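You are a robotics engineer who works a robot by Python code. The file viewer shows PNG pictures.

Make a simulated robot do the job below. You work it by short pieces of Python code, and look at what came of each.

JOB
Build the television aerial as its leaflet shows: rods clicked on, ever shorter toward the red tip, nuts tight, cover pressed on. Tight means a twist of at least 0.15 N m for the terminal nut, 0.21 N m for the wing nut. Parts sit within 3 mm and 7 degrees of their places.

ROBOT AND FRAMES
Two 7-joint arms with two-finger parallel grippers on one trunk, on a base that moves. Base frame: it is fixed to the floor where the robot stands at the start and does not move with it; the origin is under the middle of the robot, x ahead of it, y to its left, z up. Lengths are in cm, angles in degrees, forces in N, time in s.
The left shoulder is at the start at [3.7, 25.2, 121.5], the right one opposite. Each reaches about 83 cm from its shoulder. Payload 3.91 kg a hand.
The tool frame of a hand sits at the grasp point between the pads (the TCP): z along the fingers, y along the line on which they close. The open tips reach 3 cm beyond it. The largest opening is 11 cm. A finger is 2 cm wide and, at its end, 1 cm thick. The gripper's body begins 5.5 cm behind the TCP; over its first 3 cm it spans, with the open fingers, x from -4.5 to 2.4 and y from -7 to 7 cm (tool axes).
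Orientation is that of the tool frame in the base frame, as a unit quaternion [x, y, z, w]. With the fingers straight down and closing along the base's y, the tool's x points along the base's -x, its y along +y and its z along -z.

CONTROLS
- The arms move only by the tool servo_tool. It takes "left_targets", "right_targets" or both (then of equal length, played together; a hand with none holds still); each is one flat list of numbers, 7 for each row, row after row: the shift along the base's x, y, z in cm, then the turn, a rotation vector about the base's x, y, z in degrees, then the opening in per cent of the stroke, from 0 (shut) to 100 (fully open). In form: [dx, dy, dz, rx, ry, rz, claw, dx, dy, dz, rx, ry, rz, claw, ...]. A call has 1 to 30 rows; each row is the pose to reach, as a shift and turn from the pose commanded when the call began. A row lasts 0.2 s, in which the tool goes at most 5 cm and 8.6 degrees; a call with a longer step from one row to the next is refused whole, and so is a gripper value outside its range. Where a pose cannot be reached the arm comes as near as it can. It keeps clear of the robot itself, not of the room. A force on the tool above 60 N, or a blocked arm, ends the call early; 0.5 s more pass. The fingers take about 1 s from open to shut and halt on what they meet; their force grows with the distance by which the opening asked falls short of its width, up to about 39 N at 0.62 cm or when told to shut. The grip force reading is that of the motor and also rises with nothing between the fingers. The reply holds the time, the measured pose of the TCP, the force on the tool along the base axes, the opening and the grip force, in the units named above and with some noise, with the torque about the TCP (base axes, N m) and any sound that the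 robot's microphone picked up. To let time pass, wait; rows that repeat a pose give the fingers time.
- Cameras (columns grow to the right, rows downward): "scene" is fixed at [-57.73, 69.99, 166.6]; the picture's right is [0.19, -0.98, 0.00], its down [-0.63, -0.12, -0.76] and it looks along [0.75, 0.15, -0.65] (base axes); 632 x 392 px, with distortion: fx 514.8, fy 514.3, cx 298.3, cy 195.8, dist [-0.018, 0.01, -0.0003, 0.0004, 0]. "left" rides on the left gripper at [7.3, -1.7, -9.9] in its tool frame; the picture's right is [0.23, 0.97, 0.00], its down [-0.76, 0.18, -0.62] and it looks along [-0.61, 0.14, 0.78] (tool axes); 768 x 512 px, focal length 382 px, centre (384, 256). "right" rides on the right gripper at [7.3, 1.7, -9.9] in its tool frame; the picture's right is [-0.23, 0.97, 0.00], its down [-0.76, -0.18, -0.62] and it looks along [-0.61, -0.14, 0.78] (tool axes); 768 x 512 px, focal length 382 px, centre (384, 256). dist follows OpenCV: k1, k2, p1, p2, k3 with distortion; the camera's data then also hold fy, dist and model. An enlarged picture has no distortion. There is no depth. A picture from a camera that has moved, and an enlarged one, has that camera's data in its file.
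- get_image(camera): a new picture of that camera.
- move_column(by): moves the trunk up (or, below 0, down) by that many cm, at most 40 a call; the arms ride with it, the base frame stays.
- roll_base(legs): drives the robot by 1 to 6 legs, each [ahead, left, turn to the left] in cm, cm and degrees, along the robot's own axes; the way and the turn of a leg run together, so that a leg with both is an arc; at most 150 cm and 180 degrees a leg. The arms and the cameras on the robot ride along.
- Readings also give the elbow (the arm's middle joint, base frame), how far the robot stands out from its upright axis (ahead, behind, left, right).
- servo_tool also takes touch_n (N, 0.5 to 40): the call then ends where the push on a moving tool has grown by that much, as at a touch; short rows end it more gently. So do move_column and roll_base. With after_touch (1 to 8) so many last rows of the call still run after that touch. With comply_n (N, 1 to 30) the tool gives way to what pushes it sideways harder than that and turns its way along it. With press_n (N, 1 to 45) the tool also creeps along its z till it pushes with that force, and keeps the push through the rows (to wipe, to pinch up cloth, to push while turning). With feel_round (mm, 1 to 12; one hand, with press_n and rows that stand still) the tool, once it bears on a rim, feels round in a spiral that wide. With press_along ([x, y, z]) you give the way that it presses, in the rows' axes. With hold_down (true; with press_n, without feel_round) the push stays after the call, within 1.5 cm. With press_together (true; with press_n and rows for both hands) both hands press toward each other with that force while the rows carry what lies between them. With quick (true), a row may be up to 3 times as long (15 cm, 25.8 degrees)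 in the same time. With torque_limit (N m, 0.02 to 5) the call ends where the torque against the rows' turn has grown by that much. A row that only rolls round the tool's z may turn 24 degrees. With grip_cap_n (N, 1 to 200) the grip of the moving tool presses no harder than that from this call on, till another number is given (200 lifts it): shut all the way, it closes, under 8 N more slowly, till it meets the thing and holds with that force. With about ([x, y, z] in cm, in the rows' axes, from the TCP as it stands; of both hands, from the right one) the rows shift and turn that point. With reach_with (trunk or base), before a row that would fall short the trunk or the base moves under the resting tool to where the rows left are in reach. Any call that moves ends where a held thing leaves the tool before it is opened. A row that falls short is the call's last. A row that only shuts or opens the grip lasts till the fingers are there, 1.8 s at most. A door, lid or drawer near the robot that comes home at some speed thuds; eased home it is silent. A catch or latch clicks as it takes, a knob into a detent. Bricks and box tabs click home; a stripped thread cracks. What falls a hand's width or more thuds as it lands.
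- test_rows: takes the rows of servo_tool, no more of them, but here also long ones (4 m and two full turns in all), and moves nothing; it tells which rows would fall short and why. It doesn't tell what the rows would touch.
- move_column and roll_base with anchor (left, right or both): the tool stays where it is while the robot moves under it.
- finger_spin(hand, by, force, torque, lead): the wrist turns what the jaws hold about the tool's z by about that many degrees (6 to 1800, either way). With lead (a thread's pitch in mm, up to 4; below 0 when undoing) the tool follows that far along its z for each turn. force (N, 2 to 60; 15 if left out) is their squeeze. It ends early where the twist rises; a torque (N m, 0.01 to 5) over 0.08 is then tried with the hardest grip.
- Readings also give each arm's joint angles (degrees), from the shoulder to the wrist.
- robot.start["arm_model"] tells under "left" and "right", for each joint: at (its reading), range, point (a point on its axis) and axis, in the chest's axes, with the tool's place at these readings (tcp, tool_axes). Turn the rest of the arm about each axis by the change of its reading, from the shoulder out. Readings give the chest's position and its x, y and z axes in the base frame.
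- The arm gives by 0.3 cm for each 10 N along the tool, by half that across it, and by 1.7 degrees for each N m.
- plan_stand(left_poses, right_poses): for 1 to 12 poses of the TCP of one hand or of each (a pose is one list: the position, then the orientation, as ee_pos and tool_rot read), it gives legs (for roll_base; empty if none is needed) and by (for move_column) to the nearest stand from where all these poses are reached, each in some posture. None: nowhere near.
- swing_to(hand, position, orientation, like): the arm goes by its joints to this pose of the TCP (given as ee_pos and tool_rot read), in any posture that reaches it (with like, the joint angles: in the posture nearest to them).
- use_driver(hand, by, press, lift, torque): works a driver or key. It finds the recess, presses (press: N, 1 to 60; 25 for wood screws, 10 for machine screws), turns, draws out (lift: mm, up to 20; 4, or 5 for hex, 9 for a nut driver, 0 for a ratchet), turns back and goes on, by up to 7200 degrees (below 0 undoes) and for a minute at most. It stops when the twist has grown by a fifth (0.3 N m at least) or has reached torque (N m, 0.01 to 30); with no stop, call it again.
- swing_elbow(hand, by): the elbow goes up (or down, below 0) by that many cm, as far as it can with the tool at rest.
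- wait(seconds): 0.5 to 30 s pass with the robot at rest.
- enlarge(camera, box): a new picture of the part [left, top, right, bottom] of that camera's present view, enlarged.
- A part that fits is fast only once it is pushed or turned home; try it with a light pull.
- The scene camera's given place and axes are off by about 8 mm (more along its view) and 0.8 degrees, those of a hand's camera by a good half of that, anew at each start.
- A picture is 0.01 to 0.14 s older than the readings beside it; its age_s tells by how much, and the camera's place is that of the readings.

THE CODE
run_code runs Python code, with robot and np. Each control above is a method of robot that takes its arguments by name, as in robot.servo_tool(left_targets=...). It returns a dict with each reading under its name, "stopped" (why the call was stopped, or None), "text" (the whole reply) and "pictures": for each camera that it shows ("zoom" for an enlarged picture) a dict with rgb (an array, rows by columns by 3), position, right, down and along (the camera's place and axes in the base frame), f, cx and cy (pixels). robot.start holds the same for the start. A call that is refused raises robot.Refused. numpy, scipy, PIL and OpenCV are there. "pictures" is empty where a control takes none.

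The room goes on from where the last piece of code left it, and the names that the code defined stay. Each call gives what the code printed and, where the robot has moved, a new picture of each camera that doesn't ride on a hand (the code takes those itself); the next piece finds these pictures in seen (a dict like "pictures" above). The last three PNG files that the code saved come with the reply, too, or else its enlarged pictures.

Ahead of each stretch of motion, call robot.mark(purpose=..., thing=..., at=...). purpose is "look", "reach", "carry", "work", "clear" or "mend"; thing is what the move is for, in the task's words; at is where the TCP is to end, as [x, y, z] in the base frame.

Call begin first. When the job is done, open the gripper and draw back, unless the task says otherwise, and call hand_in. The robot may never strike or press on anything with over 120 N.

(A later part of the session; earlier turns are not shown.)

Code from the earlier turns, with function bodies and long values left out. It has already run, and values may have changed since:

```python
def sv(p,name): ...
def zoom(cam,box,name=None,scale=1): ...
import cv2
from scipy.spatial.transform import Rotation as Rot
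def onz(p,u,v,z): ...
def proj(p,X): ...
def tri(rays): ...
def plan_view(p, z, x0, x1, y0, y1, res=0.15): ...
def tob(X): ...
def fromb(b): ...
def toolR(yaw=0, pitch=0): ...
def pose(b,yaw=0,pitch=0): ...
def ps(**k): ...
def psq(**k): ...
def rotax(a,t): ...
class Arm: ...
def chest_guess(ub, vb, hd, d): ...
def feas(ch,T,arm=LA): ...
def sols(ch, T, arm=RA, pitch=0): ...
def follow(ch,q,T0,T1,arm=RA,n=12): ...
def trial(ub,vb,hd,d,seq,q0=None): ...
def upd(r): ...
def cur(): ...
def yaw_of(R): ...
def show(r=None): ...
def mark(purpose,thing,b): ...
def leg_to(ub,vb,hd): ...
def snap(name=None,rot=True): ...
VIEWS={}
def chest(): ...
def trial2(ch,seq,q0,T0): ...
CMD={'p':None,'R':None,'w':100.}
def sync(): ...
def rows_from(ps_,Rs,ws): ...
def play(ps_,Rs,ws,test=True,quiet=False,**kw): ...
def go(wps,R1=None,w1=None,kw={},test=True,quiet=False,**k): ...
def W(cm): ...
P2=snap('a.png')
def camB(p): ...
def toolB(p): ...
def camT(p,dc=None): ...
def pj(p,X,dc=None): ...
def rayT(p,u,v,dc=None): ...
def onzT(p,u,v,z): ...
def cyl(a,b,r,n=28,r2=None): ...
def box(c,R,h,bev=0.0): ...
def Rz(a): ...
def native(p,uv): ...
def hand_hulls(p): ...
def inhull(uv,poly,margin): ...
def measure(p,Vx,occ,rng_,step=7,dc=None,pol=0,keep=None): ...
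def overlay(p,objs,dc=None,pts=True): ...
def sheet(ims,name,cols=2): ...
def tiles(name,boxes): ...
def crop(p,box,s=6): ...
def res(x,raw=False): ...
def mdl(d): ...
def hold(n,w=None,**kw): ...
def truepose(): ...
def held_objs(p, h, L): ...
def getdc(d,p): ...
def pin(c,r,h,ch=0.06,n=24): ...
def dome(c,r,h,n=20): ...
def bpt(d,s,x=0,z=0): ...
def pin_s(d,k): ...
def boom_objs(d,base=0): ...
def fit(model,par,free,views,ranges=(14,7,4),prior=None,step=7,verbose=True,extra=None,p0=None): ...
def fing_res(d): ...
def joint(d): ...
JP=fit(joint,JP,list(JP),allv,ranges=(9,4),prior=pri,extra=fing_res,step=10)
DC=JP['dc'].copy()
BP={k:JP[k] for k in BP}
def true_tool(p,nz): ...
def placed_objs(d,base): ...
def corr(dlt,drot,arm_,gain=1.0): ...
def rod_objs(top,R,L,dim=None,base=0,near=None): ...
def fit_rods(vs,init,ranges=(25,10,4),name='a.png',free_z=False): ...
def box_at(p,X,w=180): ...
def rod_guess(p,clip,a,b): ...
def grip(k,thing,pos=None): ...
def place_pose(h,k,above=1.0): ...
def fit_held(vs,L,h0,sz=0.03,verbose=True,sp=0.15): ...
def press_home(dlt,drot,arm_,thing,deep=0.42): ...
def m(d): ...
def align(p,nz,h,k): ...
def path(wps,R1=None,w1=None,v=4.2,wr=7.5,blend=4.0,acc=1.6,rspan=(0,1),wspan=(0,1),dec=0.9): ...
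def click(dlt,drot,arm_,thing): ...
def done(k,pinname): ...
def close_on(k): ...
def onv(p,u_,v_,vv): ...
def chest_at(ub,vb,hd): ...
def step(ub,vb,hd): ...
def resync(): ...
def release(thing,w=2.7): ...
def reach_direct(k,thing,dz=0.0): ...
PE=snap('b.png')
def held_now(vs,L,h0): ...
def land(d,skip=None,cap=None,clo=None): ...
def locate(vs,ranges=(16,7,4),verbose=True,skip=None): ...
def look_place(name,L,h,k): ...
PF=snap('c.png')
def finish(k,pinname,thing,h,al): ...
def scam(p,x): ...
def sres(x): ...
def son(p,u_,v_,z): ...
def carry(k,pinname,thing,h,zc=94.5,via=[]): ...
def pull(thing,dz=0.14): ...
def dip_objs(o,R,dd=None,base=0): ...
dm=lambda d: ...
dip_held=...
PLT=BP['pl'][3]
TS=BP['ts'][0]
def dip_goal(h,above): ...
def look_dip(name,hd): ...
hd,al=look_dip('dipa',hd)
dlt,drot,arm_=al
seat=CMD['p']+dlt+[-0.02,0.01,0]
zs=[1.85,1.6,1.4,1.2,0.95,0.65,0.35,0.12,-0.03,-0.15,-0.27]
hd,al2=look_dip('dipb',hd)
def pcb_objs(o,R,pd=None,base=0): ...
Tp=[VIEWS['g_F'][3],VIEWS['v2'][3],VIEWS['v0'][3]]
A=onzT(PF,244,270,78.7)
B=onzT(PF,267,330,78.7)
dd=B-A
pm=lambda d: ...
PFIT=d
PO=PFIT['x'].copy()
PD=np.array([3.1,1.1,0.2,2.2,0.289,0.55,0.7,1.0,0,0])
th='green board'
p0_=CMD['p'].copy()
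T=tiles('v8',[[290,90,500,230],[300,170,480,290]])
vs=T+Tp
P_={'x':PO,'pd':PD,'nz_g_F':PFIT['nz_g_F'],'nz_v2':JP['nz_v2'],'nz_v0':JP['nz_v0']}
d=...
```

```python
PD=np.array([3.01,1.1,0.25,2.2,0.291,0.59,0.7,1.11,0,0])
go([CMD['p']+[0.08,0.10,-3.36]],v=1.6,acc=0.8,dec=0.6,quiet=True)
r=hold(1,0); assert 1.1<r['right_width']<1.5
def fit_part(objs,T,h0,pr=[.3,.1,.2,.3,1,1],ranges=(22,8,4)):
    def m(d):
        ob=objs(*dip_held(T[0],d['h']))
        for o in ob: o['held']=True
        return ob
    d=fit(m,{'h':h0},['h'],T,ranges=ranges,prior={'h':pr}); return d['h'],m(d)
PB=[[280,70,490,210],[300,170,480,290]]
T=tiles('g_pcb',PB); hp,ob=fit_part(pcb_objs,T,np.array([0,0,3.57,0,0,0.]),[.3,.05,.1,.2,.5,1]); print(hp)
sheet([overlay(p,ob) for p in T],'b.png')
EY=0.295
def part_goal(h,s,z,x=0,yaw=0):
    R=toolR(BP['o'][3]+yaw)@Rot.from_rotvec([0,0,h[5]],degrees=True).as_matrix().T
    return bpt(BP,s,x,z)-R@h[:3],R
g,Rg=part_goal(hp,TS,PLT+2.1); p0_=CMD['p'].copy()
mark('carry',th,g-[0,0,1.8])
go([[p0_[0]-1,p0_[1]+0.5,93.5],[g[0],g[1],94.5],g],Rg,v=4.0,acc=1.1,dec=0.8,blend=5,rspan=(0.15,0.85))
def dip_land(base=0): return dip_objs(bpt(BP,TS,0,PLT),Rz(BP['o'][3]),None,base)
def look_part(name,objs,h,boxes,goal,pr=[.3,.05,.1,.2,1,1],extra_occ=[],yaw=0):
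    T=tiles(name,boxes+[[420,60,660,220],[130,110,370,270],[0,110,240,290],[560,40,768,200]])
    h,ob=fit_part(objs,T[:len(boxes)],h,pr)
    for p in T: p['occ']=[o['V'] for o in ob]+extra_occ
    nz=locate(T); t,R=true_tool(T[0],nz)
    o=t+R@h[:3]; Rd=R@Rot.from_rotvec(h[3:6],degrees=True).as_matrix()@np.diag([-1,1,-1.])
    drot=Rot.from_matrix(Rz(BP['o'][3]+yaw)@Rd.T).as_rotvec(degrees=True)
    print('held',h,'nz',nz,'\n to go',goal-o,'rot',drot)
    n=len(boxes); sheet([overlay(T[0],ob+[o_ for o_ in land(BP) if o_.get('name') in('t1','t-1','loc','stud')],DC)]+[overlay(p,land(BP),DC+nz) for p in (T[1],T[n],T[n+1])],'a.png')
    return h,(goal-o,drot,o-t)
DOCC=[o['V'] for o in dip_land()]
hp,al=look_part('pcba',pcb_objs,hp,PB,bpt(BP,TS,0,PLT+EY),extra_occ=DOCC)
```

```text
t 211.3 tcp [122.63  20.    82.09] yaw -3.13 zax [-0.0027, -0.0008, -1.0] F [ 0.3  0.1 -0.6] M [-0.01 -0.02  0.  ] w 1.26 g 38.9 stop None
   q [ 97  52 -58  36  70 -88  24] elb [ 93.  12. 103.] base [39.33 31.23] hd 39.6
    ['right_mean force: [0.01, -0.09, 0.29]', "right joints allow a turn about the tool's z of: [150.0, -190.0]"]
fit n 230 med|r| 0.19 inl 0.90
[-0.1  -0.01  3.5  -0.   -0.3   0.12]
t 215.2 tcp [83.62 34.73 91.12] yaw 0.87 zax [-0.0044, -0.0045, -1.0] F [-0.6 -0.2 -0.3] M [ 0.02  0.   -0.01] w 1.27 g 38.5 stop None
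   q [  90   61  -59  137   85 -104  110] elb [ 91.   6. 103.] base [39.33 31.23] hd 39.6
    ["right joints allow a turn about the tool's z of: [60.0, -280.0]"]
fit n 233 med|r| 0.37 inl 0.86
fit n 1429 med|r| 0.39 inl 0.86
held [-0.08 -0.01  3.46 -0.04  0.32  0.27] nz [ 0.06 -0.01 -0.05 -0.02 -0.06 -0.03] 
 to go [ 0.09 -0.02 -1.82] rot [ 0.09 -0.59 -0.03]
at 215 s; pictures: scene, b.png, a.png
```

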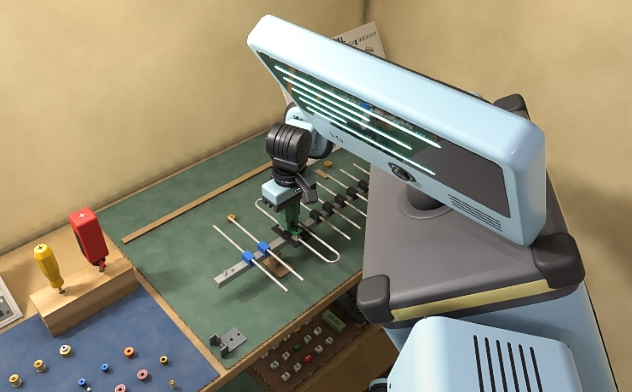

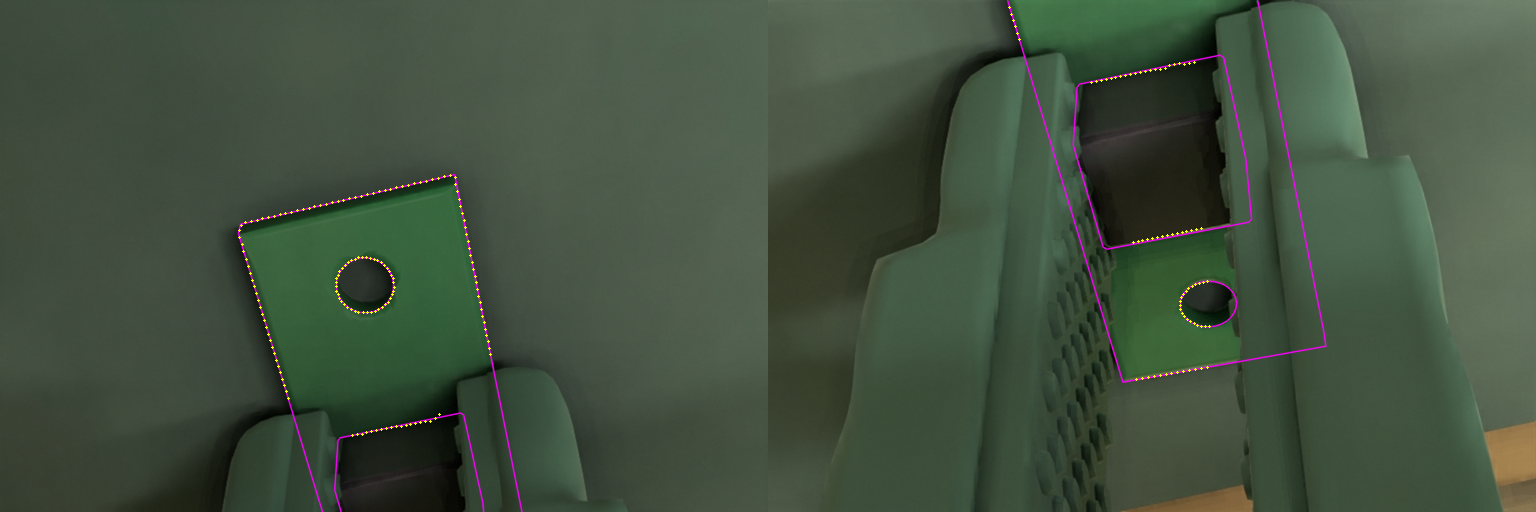

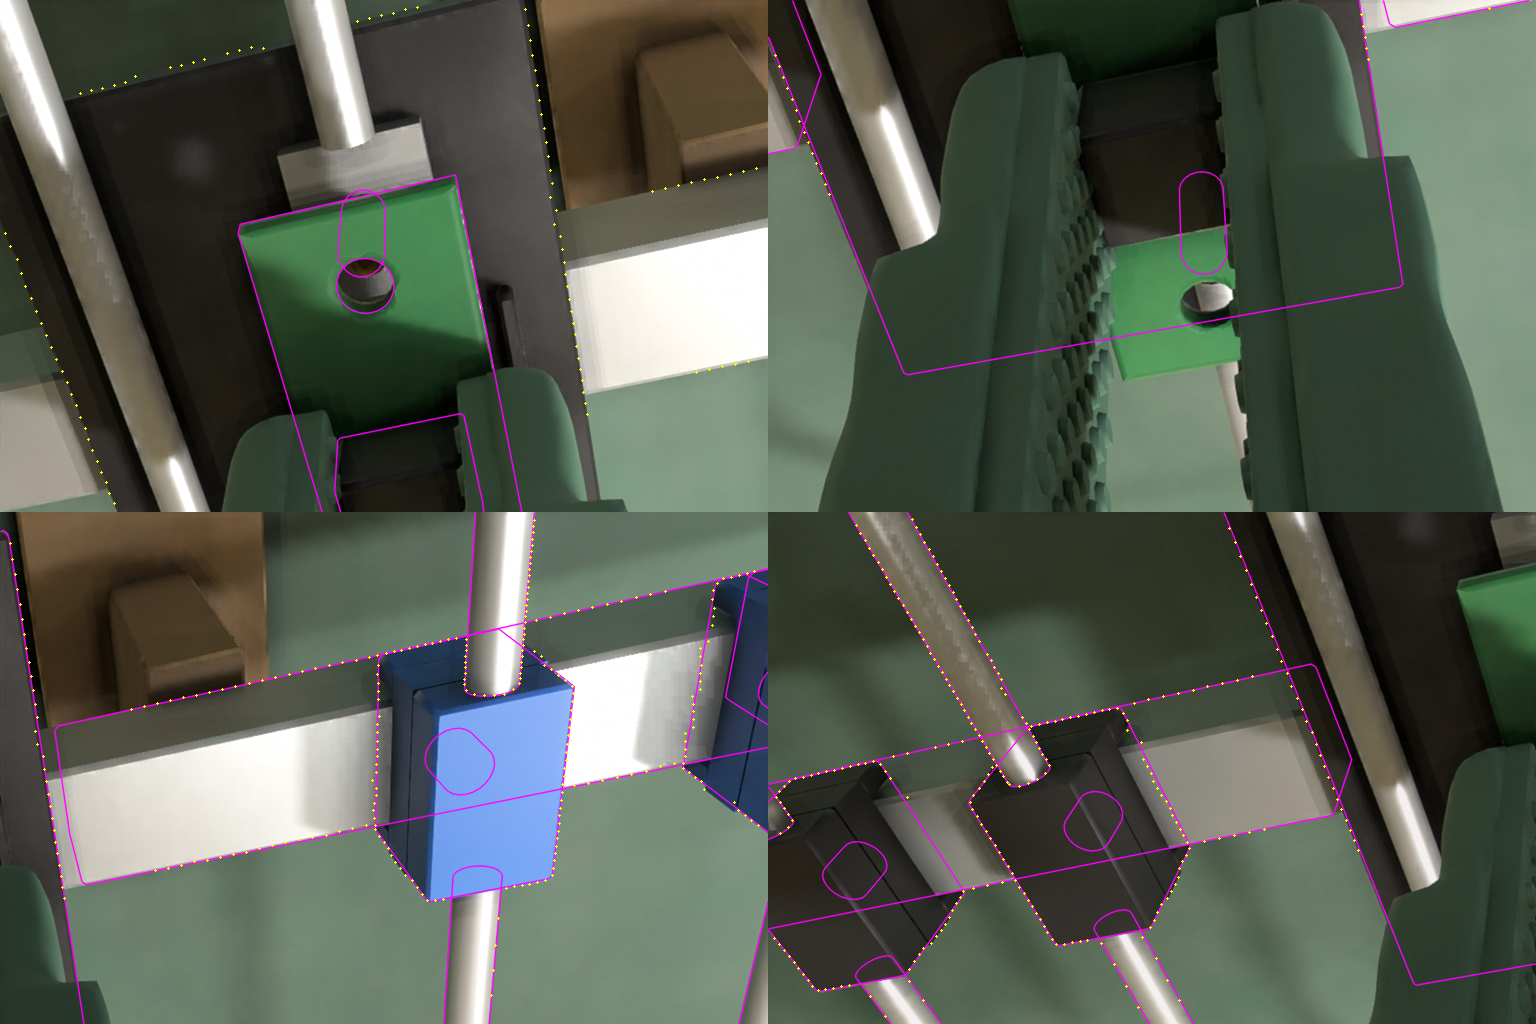

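```python
dlt,drot,arm_=al
seat=CMD['p']+dlt+[-0.035,0.0,0]
zs=[1.55,1.3,1.1,0.9,0.65,0.35,0.12,-0.03,-0.15,-0.27]
r=play([seat+[0,0,z] for z in zs],[CMD['R']]*len(zs),[0]*len(zs),test=False,touch_n=4)
hp,al2=look_part('pcbb',pcb_objs,hp,PB,bpt(BP,TS,0,PLT+EY),extra_occ=DOCC)
zoom('scene',[270,210,320,250],'b.png',1.5)
```

```text
t 217.5 tcp [83.55 34.73 89.46] yaw 0.97 zax [-0.0044, -0.0045, -1.0] F [-0.06  0.08  0.7 ] M [0.01 0.01 0.  ] w 1.27 g 39.5 stop stopped in row 9 (right hand): the force on the tool changed by as much as was asked; the commanded pose now lies on the row's line, as far along as the tool got
   q [  88   61  -60  136   82 -102  109] elb [ 91.   6. 103.] base [39.33 31.23] hd 39.6
    ["right joints allow a turn about the tool's z of: [60.0, -280.0]", "stopped in row 9 (right hand): the force on the tool changed by as much as was asked; the commanded pose now lies on the row's line, as far along as the tool got"]
fit n 219 med|r| 0.25 inl 0.84
fit n 1404 med|r| 0.35 inl 0.85
held [-0.08 -0.01  3.46 -0.03 -0.08  0.15] nz [ 0.13 -0.04 -0.03 -0.02 -0.03 -0.02] 
 to go [ 0.03  0.02 -0.15] rot [ 0.07 -0.2  -0.19]
at 218 s; pictures: scene, a.png, b.png
```

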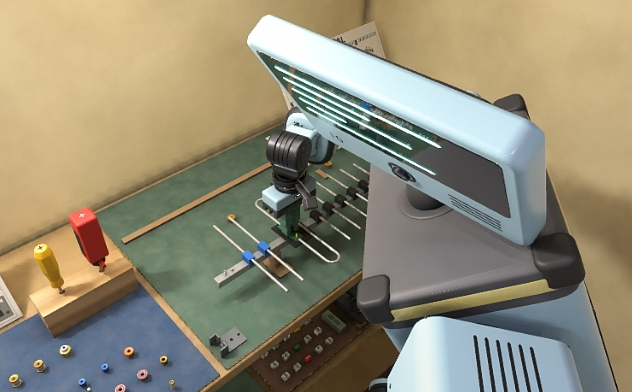

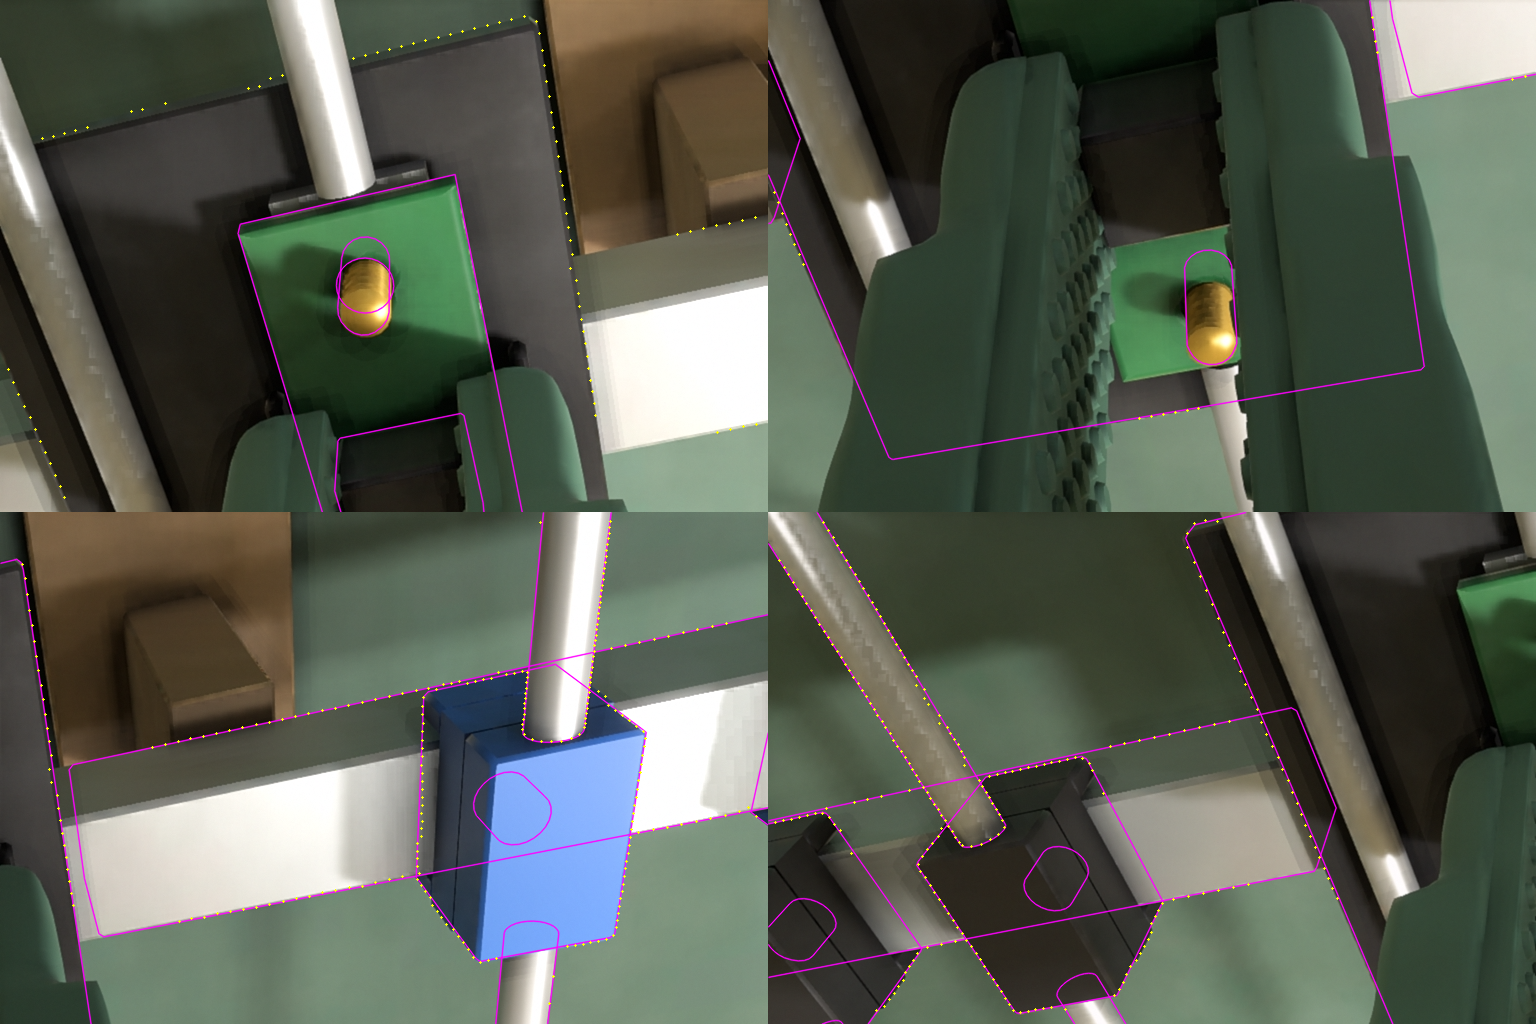

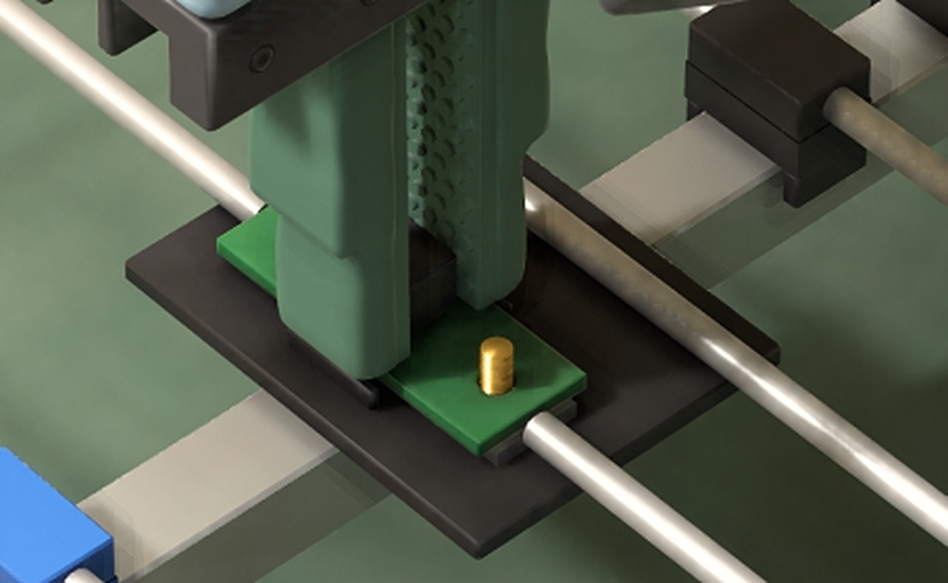

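```python
ND=np.array([1.05,0.35,1.2,0.25,0.6]) # radius, head bottom, top, hole r, collar r
def nut_objs(o,R=np.eye(3),nd=None,base=0):
    r,z0,z1,hr,cr=ND if nd is None else nd; P=lambda z: o+R@np.array([0,0,z])
    return [dict(V=cyl(P(z0),P(z1),r,40),step=5),dict(V=cyl(P(z1-0.001),P(z1),hr),pol=1,step=3)]
vs=[VIEWS['v0'][3],VIEWS['v1'][5],VIEWS['v1'][7]]
P_={'a':[102.13,38.0],'b':[102.2,4.4],'nd':ND,'nz_v0':JP['nz_v0'],'nz_v1':JP['nz_v1']}
print(onzT(VIEWS['v1'][7],176,261,79.67))
P_['b']=onzT(VIEWS['v1'][7],176,261,79.67)[:2]
nm_=lambda d:nut_objs(np.r_[d['a'],78.5],nd=d['nd'])+nut_objs(np.r_[d['b'],78.5],nd=d['nd'])
d=fit(nm_,P_,['a','b','nd'],vs,ranges=(12,6,4)); print({k:np.round(v,3).tolist() for k,v in d.items()}); NFIT=d
z1=zoom('scene',[220,208,244,226]); z2=zoom('scene',[316,154,340,172])
sheet([overlay(p,nm_(d),getdc(d,p)) for p in vs[:2]]+[cv2.resize(np.asarray(z['rgb']).astype(np.uint8),(768,512)) for z in(z1,z2)],'a.png')
```

```text
[102.25   4.42  79.67]
fit n 212 med|r| 0.24 inl 0.96
{'a': [102.097, 38.051], 'b': [102.231, 4.428], 'nd': [1.082, 0.343, 1.202, 0.276, 0.6], 'nz_v0': [0.006, -0.018, 0.033, -0.086, -0.007, -0.069], 'nz_v1': [-0.047, 0.042, -0.02, 0.056, -0.038, 0.016]}
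at 218 s; pictures: a.png
```

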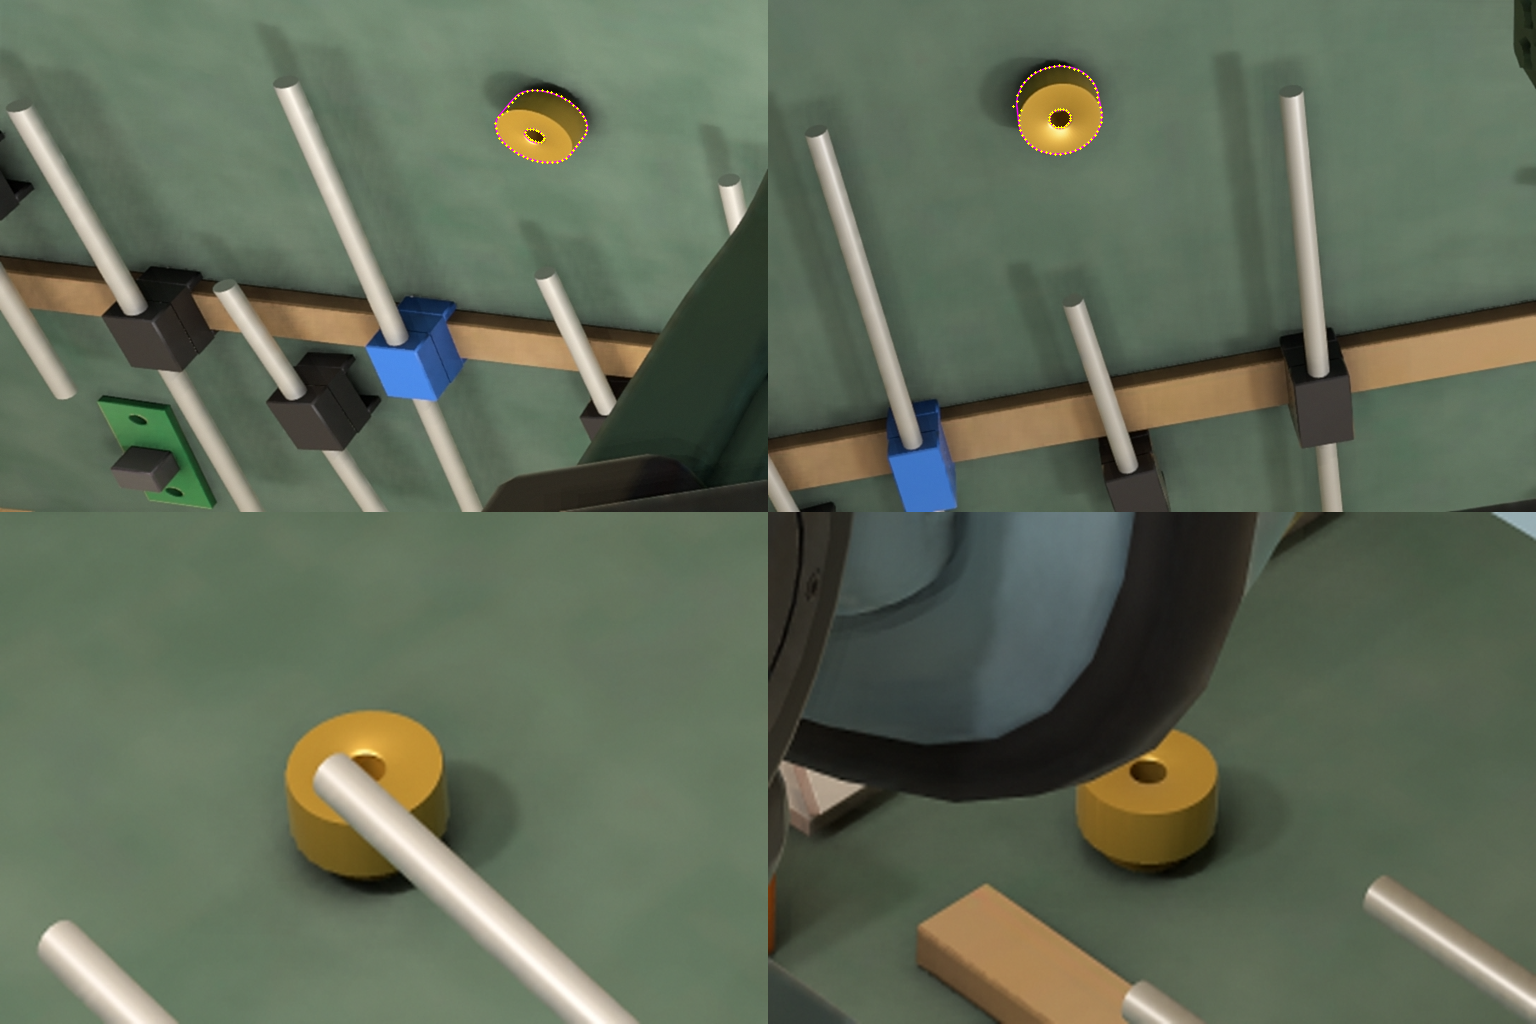

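```python
ND=NFIT['nd'].copy(); NA=NFIT['a'].copy(); NB=NFIT['b'].copy()
release(th,2.4)
th='terminal nut'; p0_=CMD['p'].copy()
mark('reach',th,[NA[0],NA[1],82.3])
go([p0_+[0,0,4.0],[NA[0],NA[1],92.5],[NA[0],NA[1],84.5]],toolR(0),W(3.2),v=4.0,wspan=(0.2,0.7))
def see_nut(name,guess):
    p=snap(); T=tiles(name,[box_at(p,np.r_[guess,79.3],150)])
    m=lambda d:nut_objs(d['o'])
    d=fit(m,{'o':np.r_[guess,78.5]},['o'],T,ranges=(30,10,4),prior={'o':[.4,.4,.1]})
    t,R=toolB(T[0]); print('nut',d['o'],'tool',t); sv({'rgb':overlay(T[0],m(d))},'a.png'); return d['o']-t
rel=see_nut('n1',NA)
zoom('scene',[270,210,320,250],'b.png',1.5)
```

```text
t 220.6 tcp [102.16  38.05  84.66] yaw 0.05 zax [0.0027, 0.0054, -1.0] F [-1.2 -0.9 -0.1] M [-0.03  0.03  0.01] w 3.19 g 0.1 stop None
   q [ 89  55 -60  97  74 -95  76] elb [ 92.   9. 102.] base [39.33 31.23] hd 39.6
    ["right joints allow a turn about the tool's z of: [100.0, -250.0]"]
fit n 231 med|r| 0.80 inl 0.74
nut [102.01  38.02  78.55] tool [101.91  37.99  84.59]
at 221 s; pictures: scene, a.png, b.png
```

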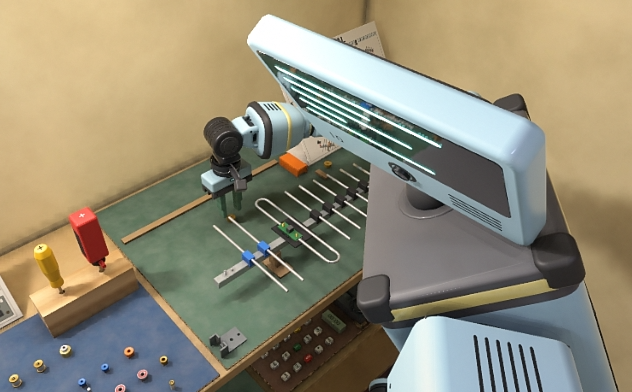

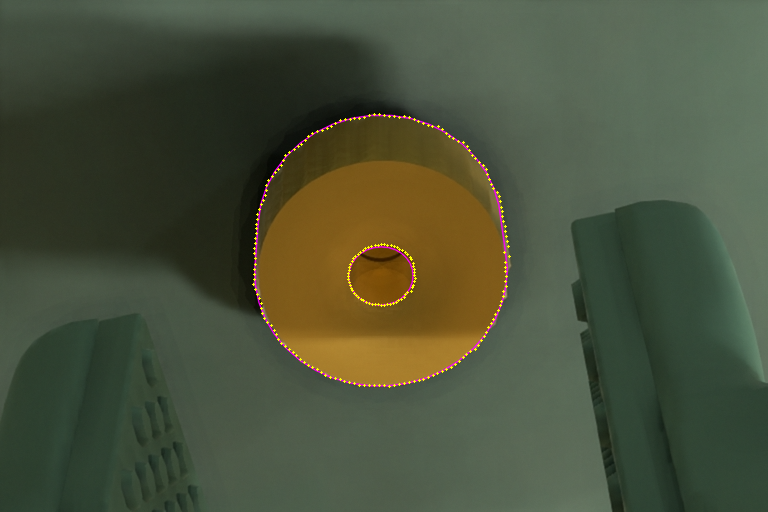

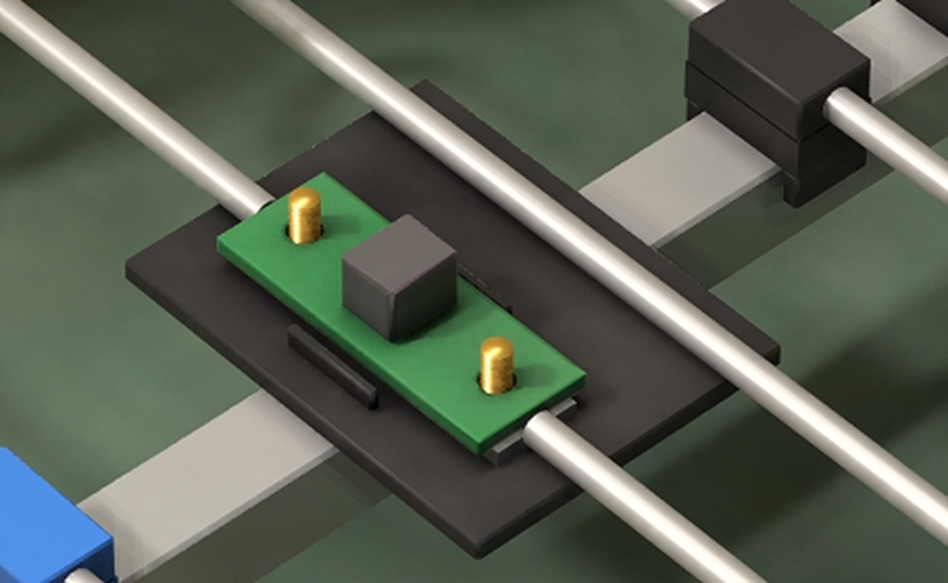

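```python
go([CMD['p']+[rel[0],rel[1],rel[2]+3.77]],v=1.4,acc=0.8,dec=0.6,quiet=True)
r=hold(1,0); assert 1.9<r['right_width']<2.35
NBX=[[300,140,480,260]]
T=tiles('g_n1',NBX); hn,ob=fit_part(nut_objs,T,np.array([0,0,3.77,0,0,0.]),[.3,.05,.06,.2,.5,.001]); print(hn)
sv({'rgb':overlay(T[0],ob)},'b.png')
PCBT=PLT+EY+0.25; STT=PLT+BP['ts'][3]
YW=75
g,Rg=part_goal(hn,TS,STT+0.6,2.2,YW); p0_=CMD['p'].copy()
mark('carry',th,g-[0,0,0.8])
go([[p0_[0],p0_[1],94.5],[g[0],g[1],95],g],Rg,v=3.6,acc=1.3,dec=0.8,blend=4,rspan=(0.2,0.9),wr=8.3)
GRID=[[x_,y_,x_+240,y_+160] for y_ in(0,150) for x_ in(0,176,352,528)]
PCBO=pcb_objs(bpt(BP,TS,0,PLT+EY),Rz(BP['o'][3]))
def look_any(name,objs,h,boxes,goal,pr,extra_occ,extra_land=[]):
    T=tiles(name,boxes+GRID); n=len(boxes); ob=[]
    if objs: h,ob=fit_part(objs,T[:n],h,pr)
    for p in T: p['occ']=[o['V'] for o in ob]+extra_occ
    L_=land(BP); nm='nz_'+name
    d=fit(lambda d:L_,{nm:np.zeros(6)},[nm],T[n:],ranges=(14,7,4),prior={nm:[.08]*6}); nz=d[nm]
    t,R=true_tool(T[0],nz); o=t+R@h[:3]
    print('held',h,'nz',nz,'tool',t,'zax',np.round(R[:,2],4).tolist(),'\n to go',goal-o)
    sheet([overlay(T[0],ob,DC)]+[overlay(p,L_,DC+nz) for p in (T[n+1],T[n+2],T[n+6])],'a.png')
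    return h,goal-o,nz,t,R
OCC2=DOCC+[o['V'] for o in PCBO[:2]]
hn,dlt,nz,t,R=look_any('n1a',nut_objs,hn,NBX,bpt(BP,TS,2.2,STT),[.3,.05,.04,.2,.5,.001],OCC2)
zoom('scene',[270,205,320,245],'c.png',1.5)
```

```text
t 222.3 tcp [102.31  38.14  82.16] yaw 0.05 zax [0.0027, 0.0054, -1.0] F [-0.4 -0.3  0.5] M [-0.02 -0.02 -0.02] w 2.06 g 39.1 stop None
   q [ 87  54 -61  95  72 -93  76] elb [ 92.   9. 100.] base [39.33 31.23] hd 39.6
    ['right_mean force: [-0.07, 0.14, -0.32]', "right joints allow a turn about the tool's z of: [100.0, -250.0]"]
fit n 146 med|r| 0.55 inl 0.93
[ 0.13 -0.02  3.72 -0.   -0.59  0.  ]
t 226.0 tcp [85.8  34.72 91.45] yaw 75.27 zax [-0.0015, 0.0078, -1.0] F [-0.04  0.22 -0.3 ] M [-0.01  0.01  0.04] w 2.06 g 39.1 stop None
   q [  91   63  -59  133   85 -102   31] elb [ 92.   5. 104.] base [39.33 31.23] hd 39.6
    ["right joints allow a turn about the tool's z of: [140.0, -200.0]"]
fit n 146 med|r| 0.64 inl 0.88
fit n 448 med|r| 0.52 inl 0.82
held [ 0.12 -0.02  3.73  0.01 -0.84  0.  ] nz [-0.06  0.06  0.04  0.16 -0.01 -0.04] tool [85.84 34.63 91.4 ] zax [-0.0022, 0.0066, -1.0] 
 to go [-0.    0.15 -0.6 ]
at 226 s; pictures: scene, b.png, a.png, c.png
```

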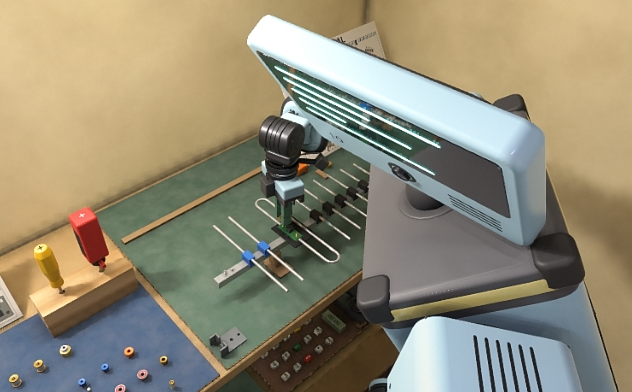

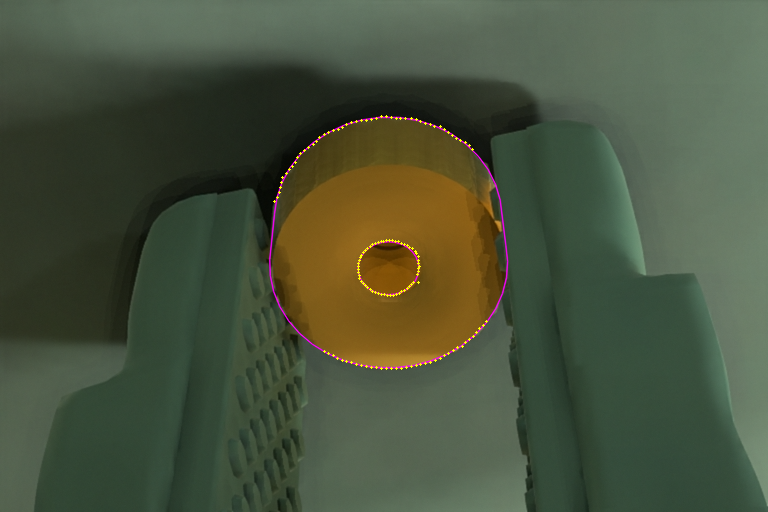

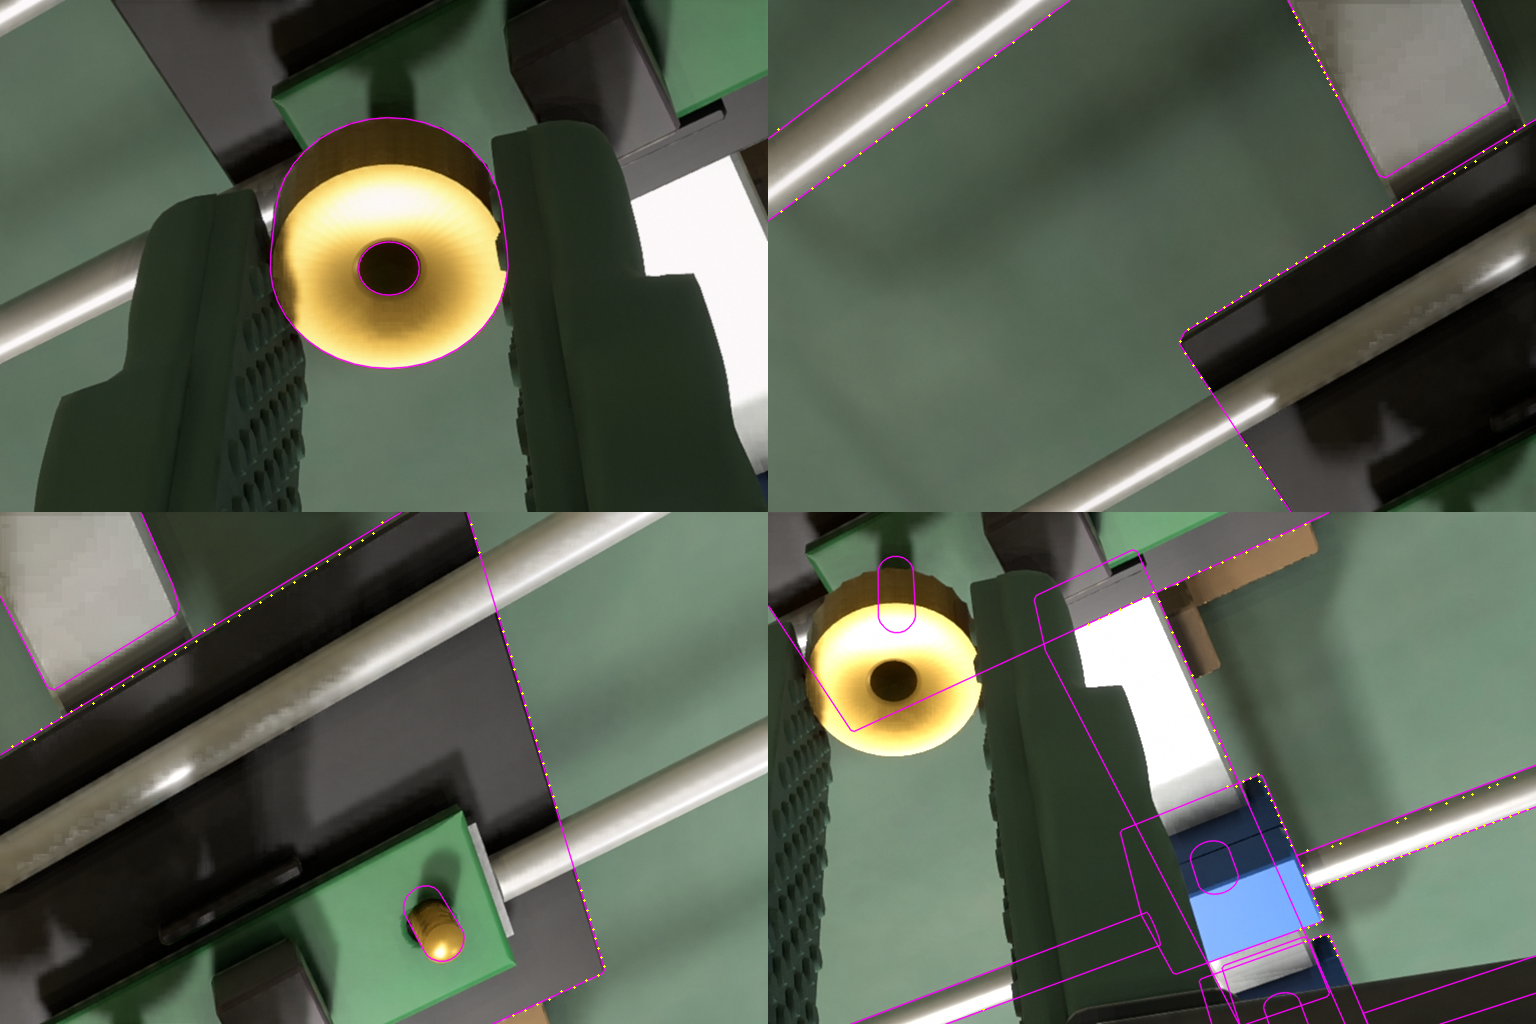

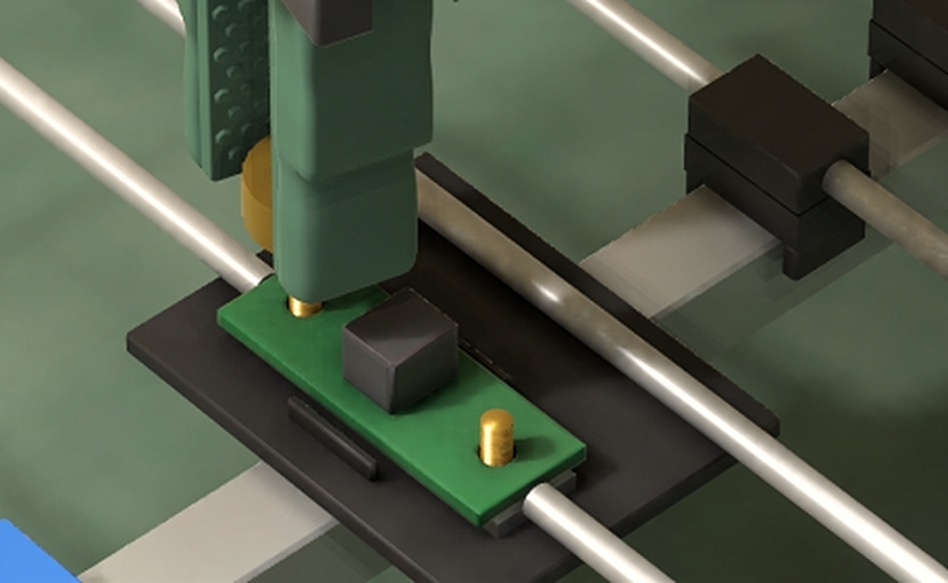

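```python
def level(R_true):
    z=R_true[:,2]; ax=np.cross(z,[0,0,-1.]); return Rot.from_rotvec(ax).as_matrix()
dR=level(R); arm_=R@hn[:3]
top=CMD['p']+dlt-(dR@arm_-arm_); Rg=dR@CMD['R']
zs=[0.35,0.15,0.0,-0.15,-0.3,-0.45,-0.6,-0.75,-0.9]
r=play([top+[0,0,z] for z in zs],[Rg]*len(zs),[0]*len(zs),test=False,touch_n=3)
hn,dlt,nz,t,R=look_any('n1b',nut_objs,hn,NBX,bpt(BP,TS,2.2,STT),[.3,.05,.04,.2,.5,.001],OCC2)
```

```text
t 227.8 tcp [85.83 35.13 90.74] yaw 75.27 zax [-0.0004, -0.0082, -1.0] F [ 0.44  0.08 -0.4 ] M [0.03 0.04 0.02] w 2.06 g 38.7 stop stopped in row 6 (right hand): the force on the tool changed by as much as was asked; the commanded pose now lies on the row's line, as far along as the tool got
   q [  91   62  -60  133   84 -102   31] elb [ 92.   5. 103.] base [39.33 31.24] hd 39.6
    ["right joints allow a turn about the tool's z of: [140.0, -200.0]", "stopped in row 6 (right hand): the force on the tool changed by as much as was asked; the commanded pose now lies on the row's line, as far along as the tool got"]
fit n 147 med|r| 0.62 inl 0.92
fit n 452 med|r| 0.68 inl 0.76
held [ 0.14 -0.02  3.71  0.02 -1.05  0.  ] nz [-0.07  0.15  0.06  0.12 -0.02  0.02] tool [85.81 34.89 90.68] zax [-0.0019, -0.0042, -1.0] 
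 to go [ 0.04 -0.06  0.1 ]
at 228 s; pictures: scene, a.png
```

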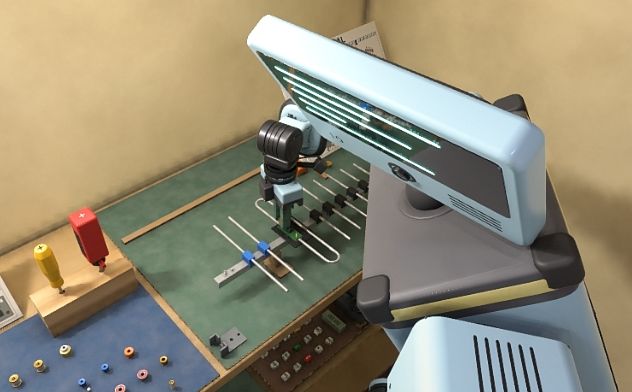

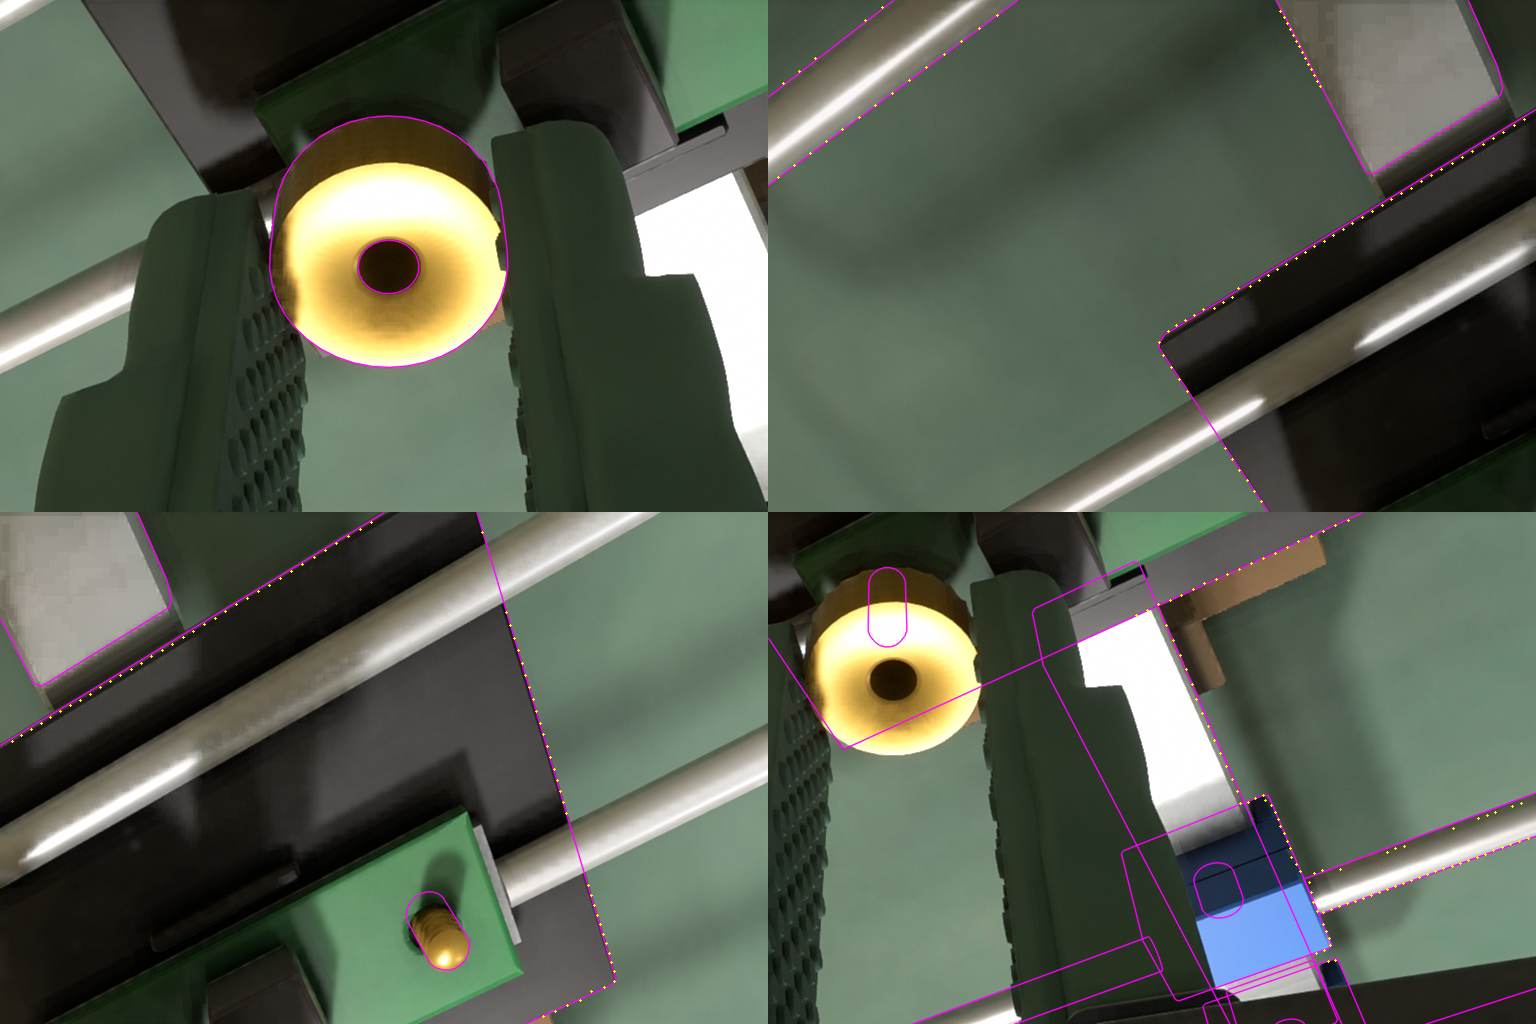

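```python
def turn_rows(centre_off,ang,n,shift=np.zeros(3),dz=0.0):
    # turn about a vertical axis through CMD p + centre_off
    c=CMD['p']+centre_off; ps_=[];Rs=[]
    for i in range(1,n+1):
        dR=Rz(ang*i/n); ps_.append(c-dR@centre_off+shift+[0,0,dz*i/n]); Rs.append(dR@CMD['R'])
    return ps_,Rs
off=R@hn[:3]; off[2]=0
mark('work',th,CMD['p'])
ps_,Rs=turn_rows(off,-130,16,np.array([0.04,-0.06,0]))
r=play(ps_,Rs,[0]*16,press_n=5,torque_limit=0.12)
hn,dlt,nz,t,R=look_any('n1c',nut_objs,hn,NBX,bpt(BP,TS,2.2,STT),[.3,.05,.04,.2,.5,.001],OCC2)
zoom('scene',[270,205,320,245],'c.png',1.5)
```

```text
t 232.0 tcp [85.89 34.53 90.34] yaw -50.39 zax [-0.0035, -0.0053, -1.0] F [-1.32 -1.24  0.3 ] M [ 0.   -0.04  0.07] w 2.04 g 38.7 stop stopped in row 16 (right hand): the torque grew by the amount asked; the commanded pose is now the measured one
   q [  84   61  -53  133   82 -105  156] elb [ 91.   5. 102.] base [39.33 31.24] hd 39.6
    ["right joints allow a turn about the tool's z of: [10.0, -320.0]", 'stopped in row 16 (right hand): the torque grew by the amount asked; the commanded pose is now the measured one']
fit n 146 med|r| 0.73 inl 0.95
fit n 582 med|r| 0.47 inl 0.86
held [ 0.17 -0.02  3.69  0.03 -1.25  0.  ] nz [-0.01  0.06 -0.15  0.03  0.12  0.07] tool [85.96 34.59 90.3 ] zax [-0.0027, -0.0063, -1.0] 
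 to go [-0.01 -0.    0.46]
at 232 s; pictures: scene, a.png, c.png
```

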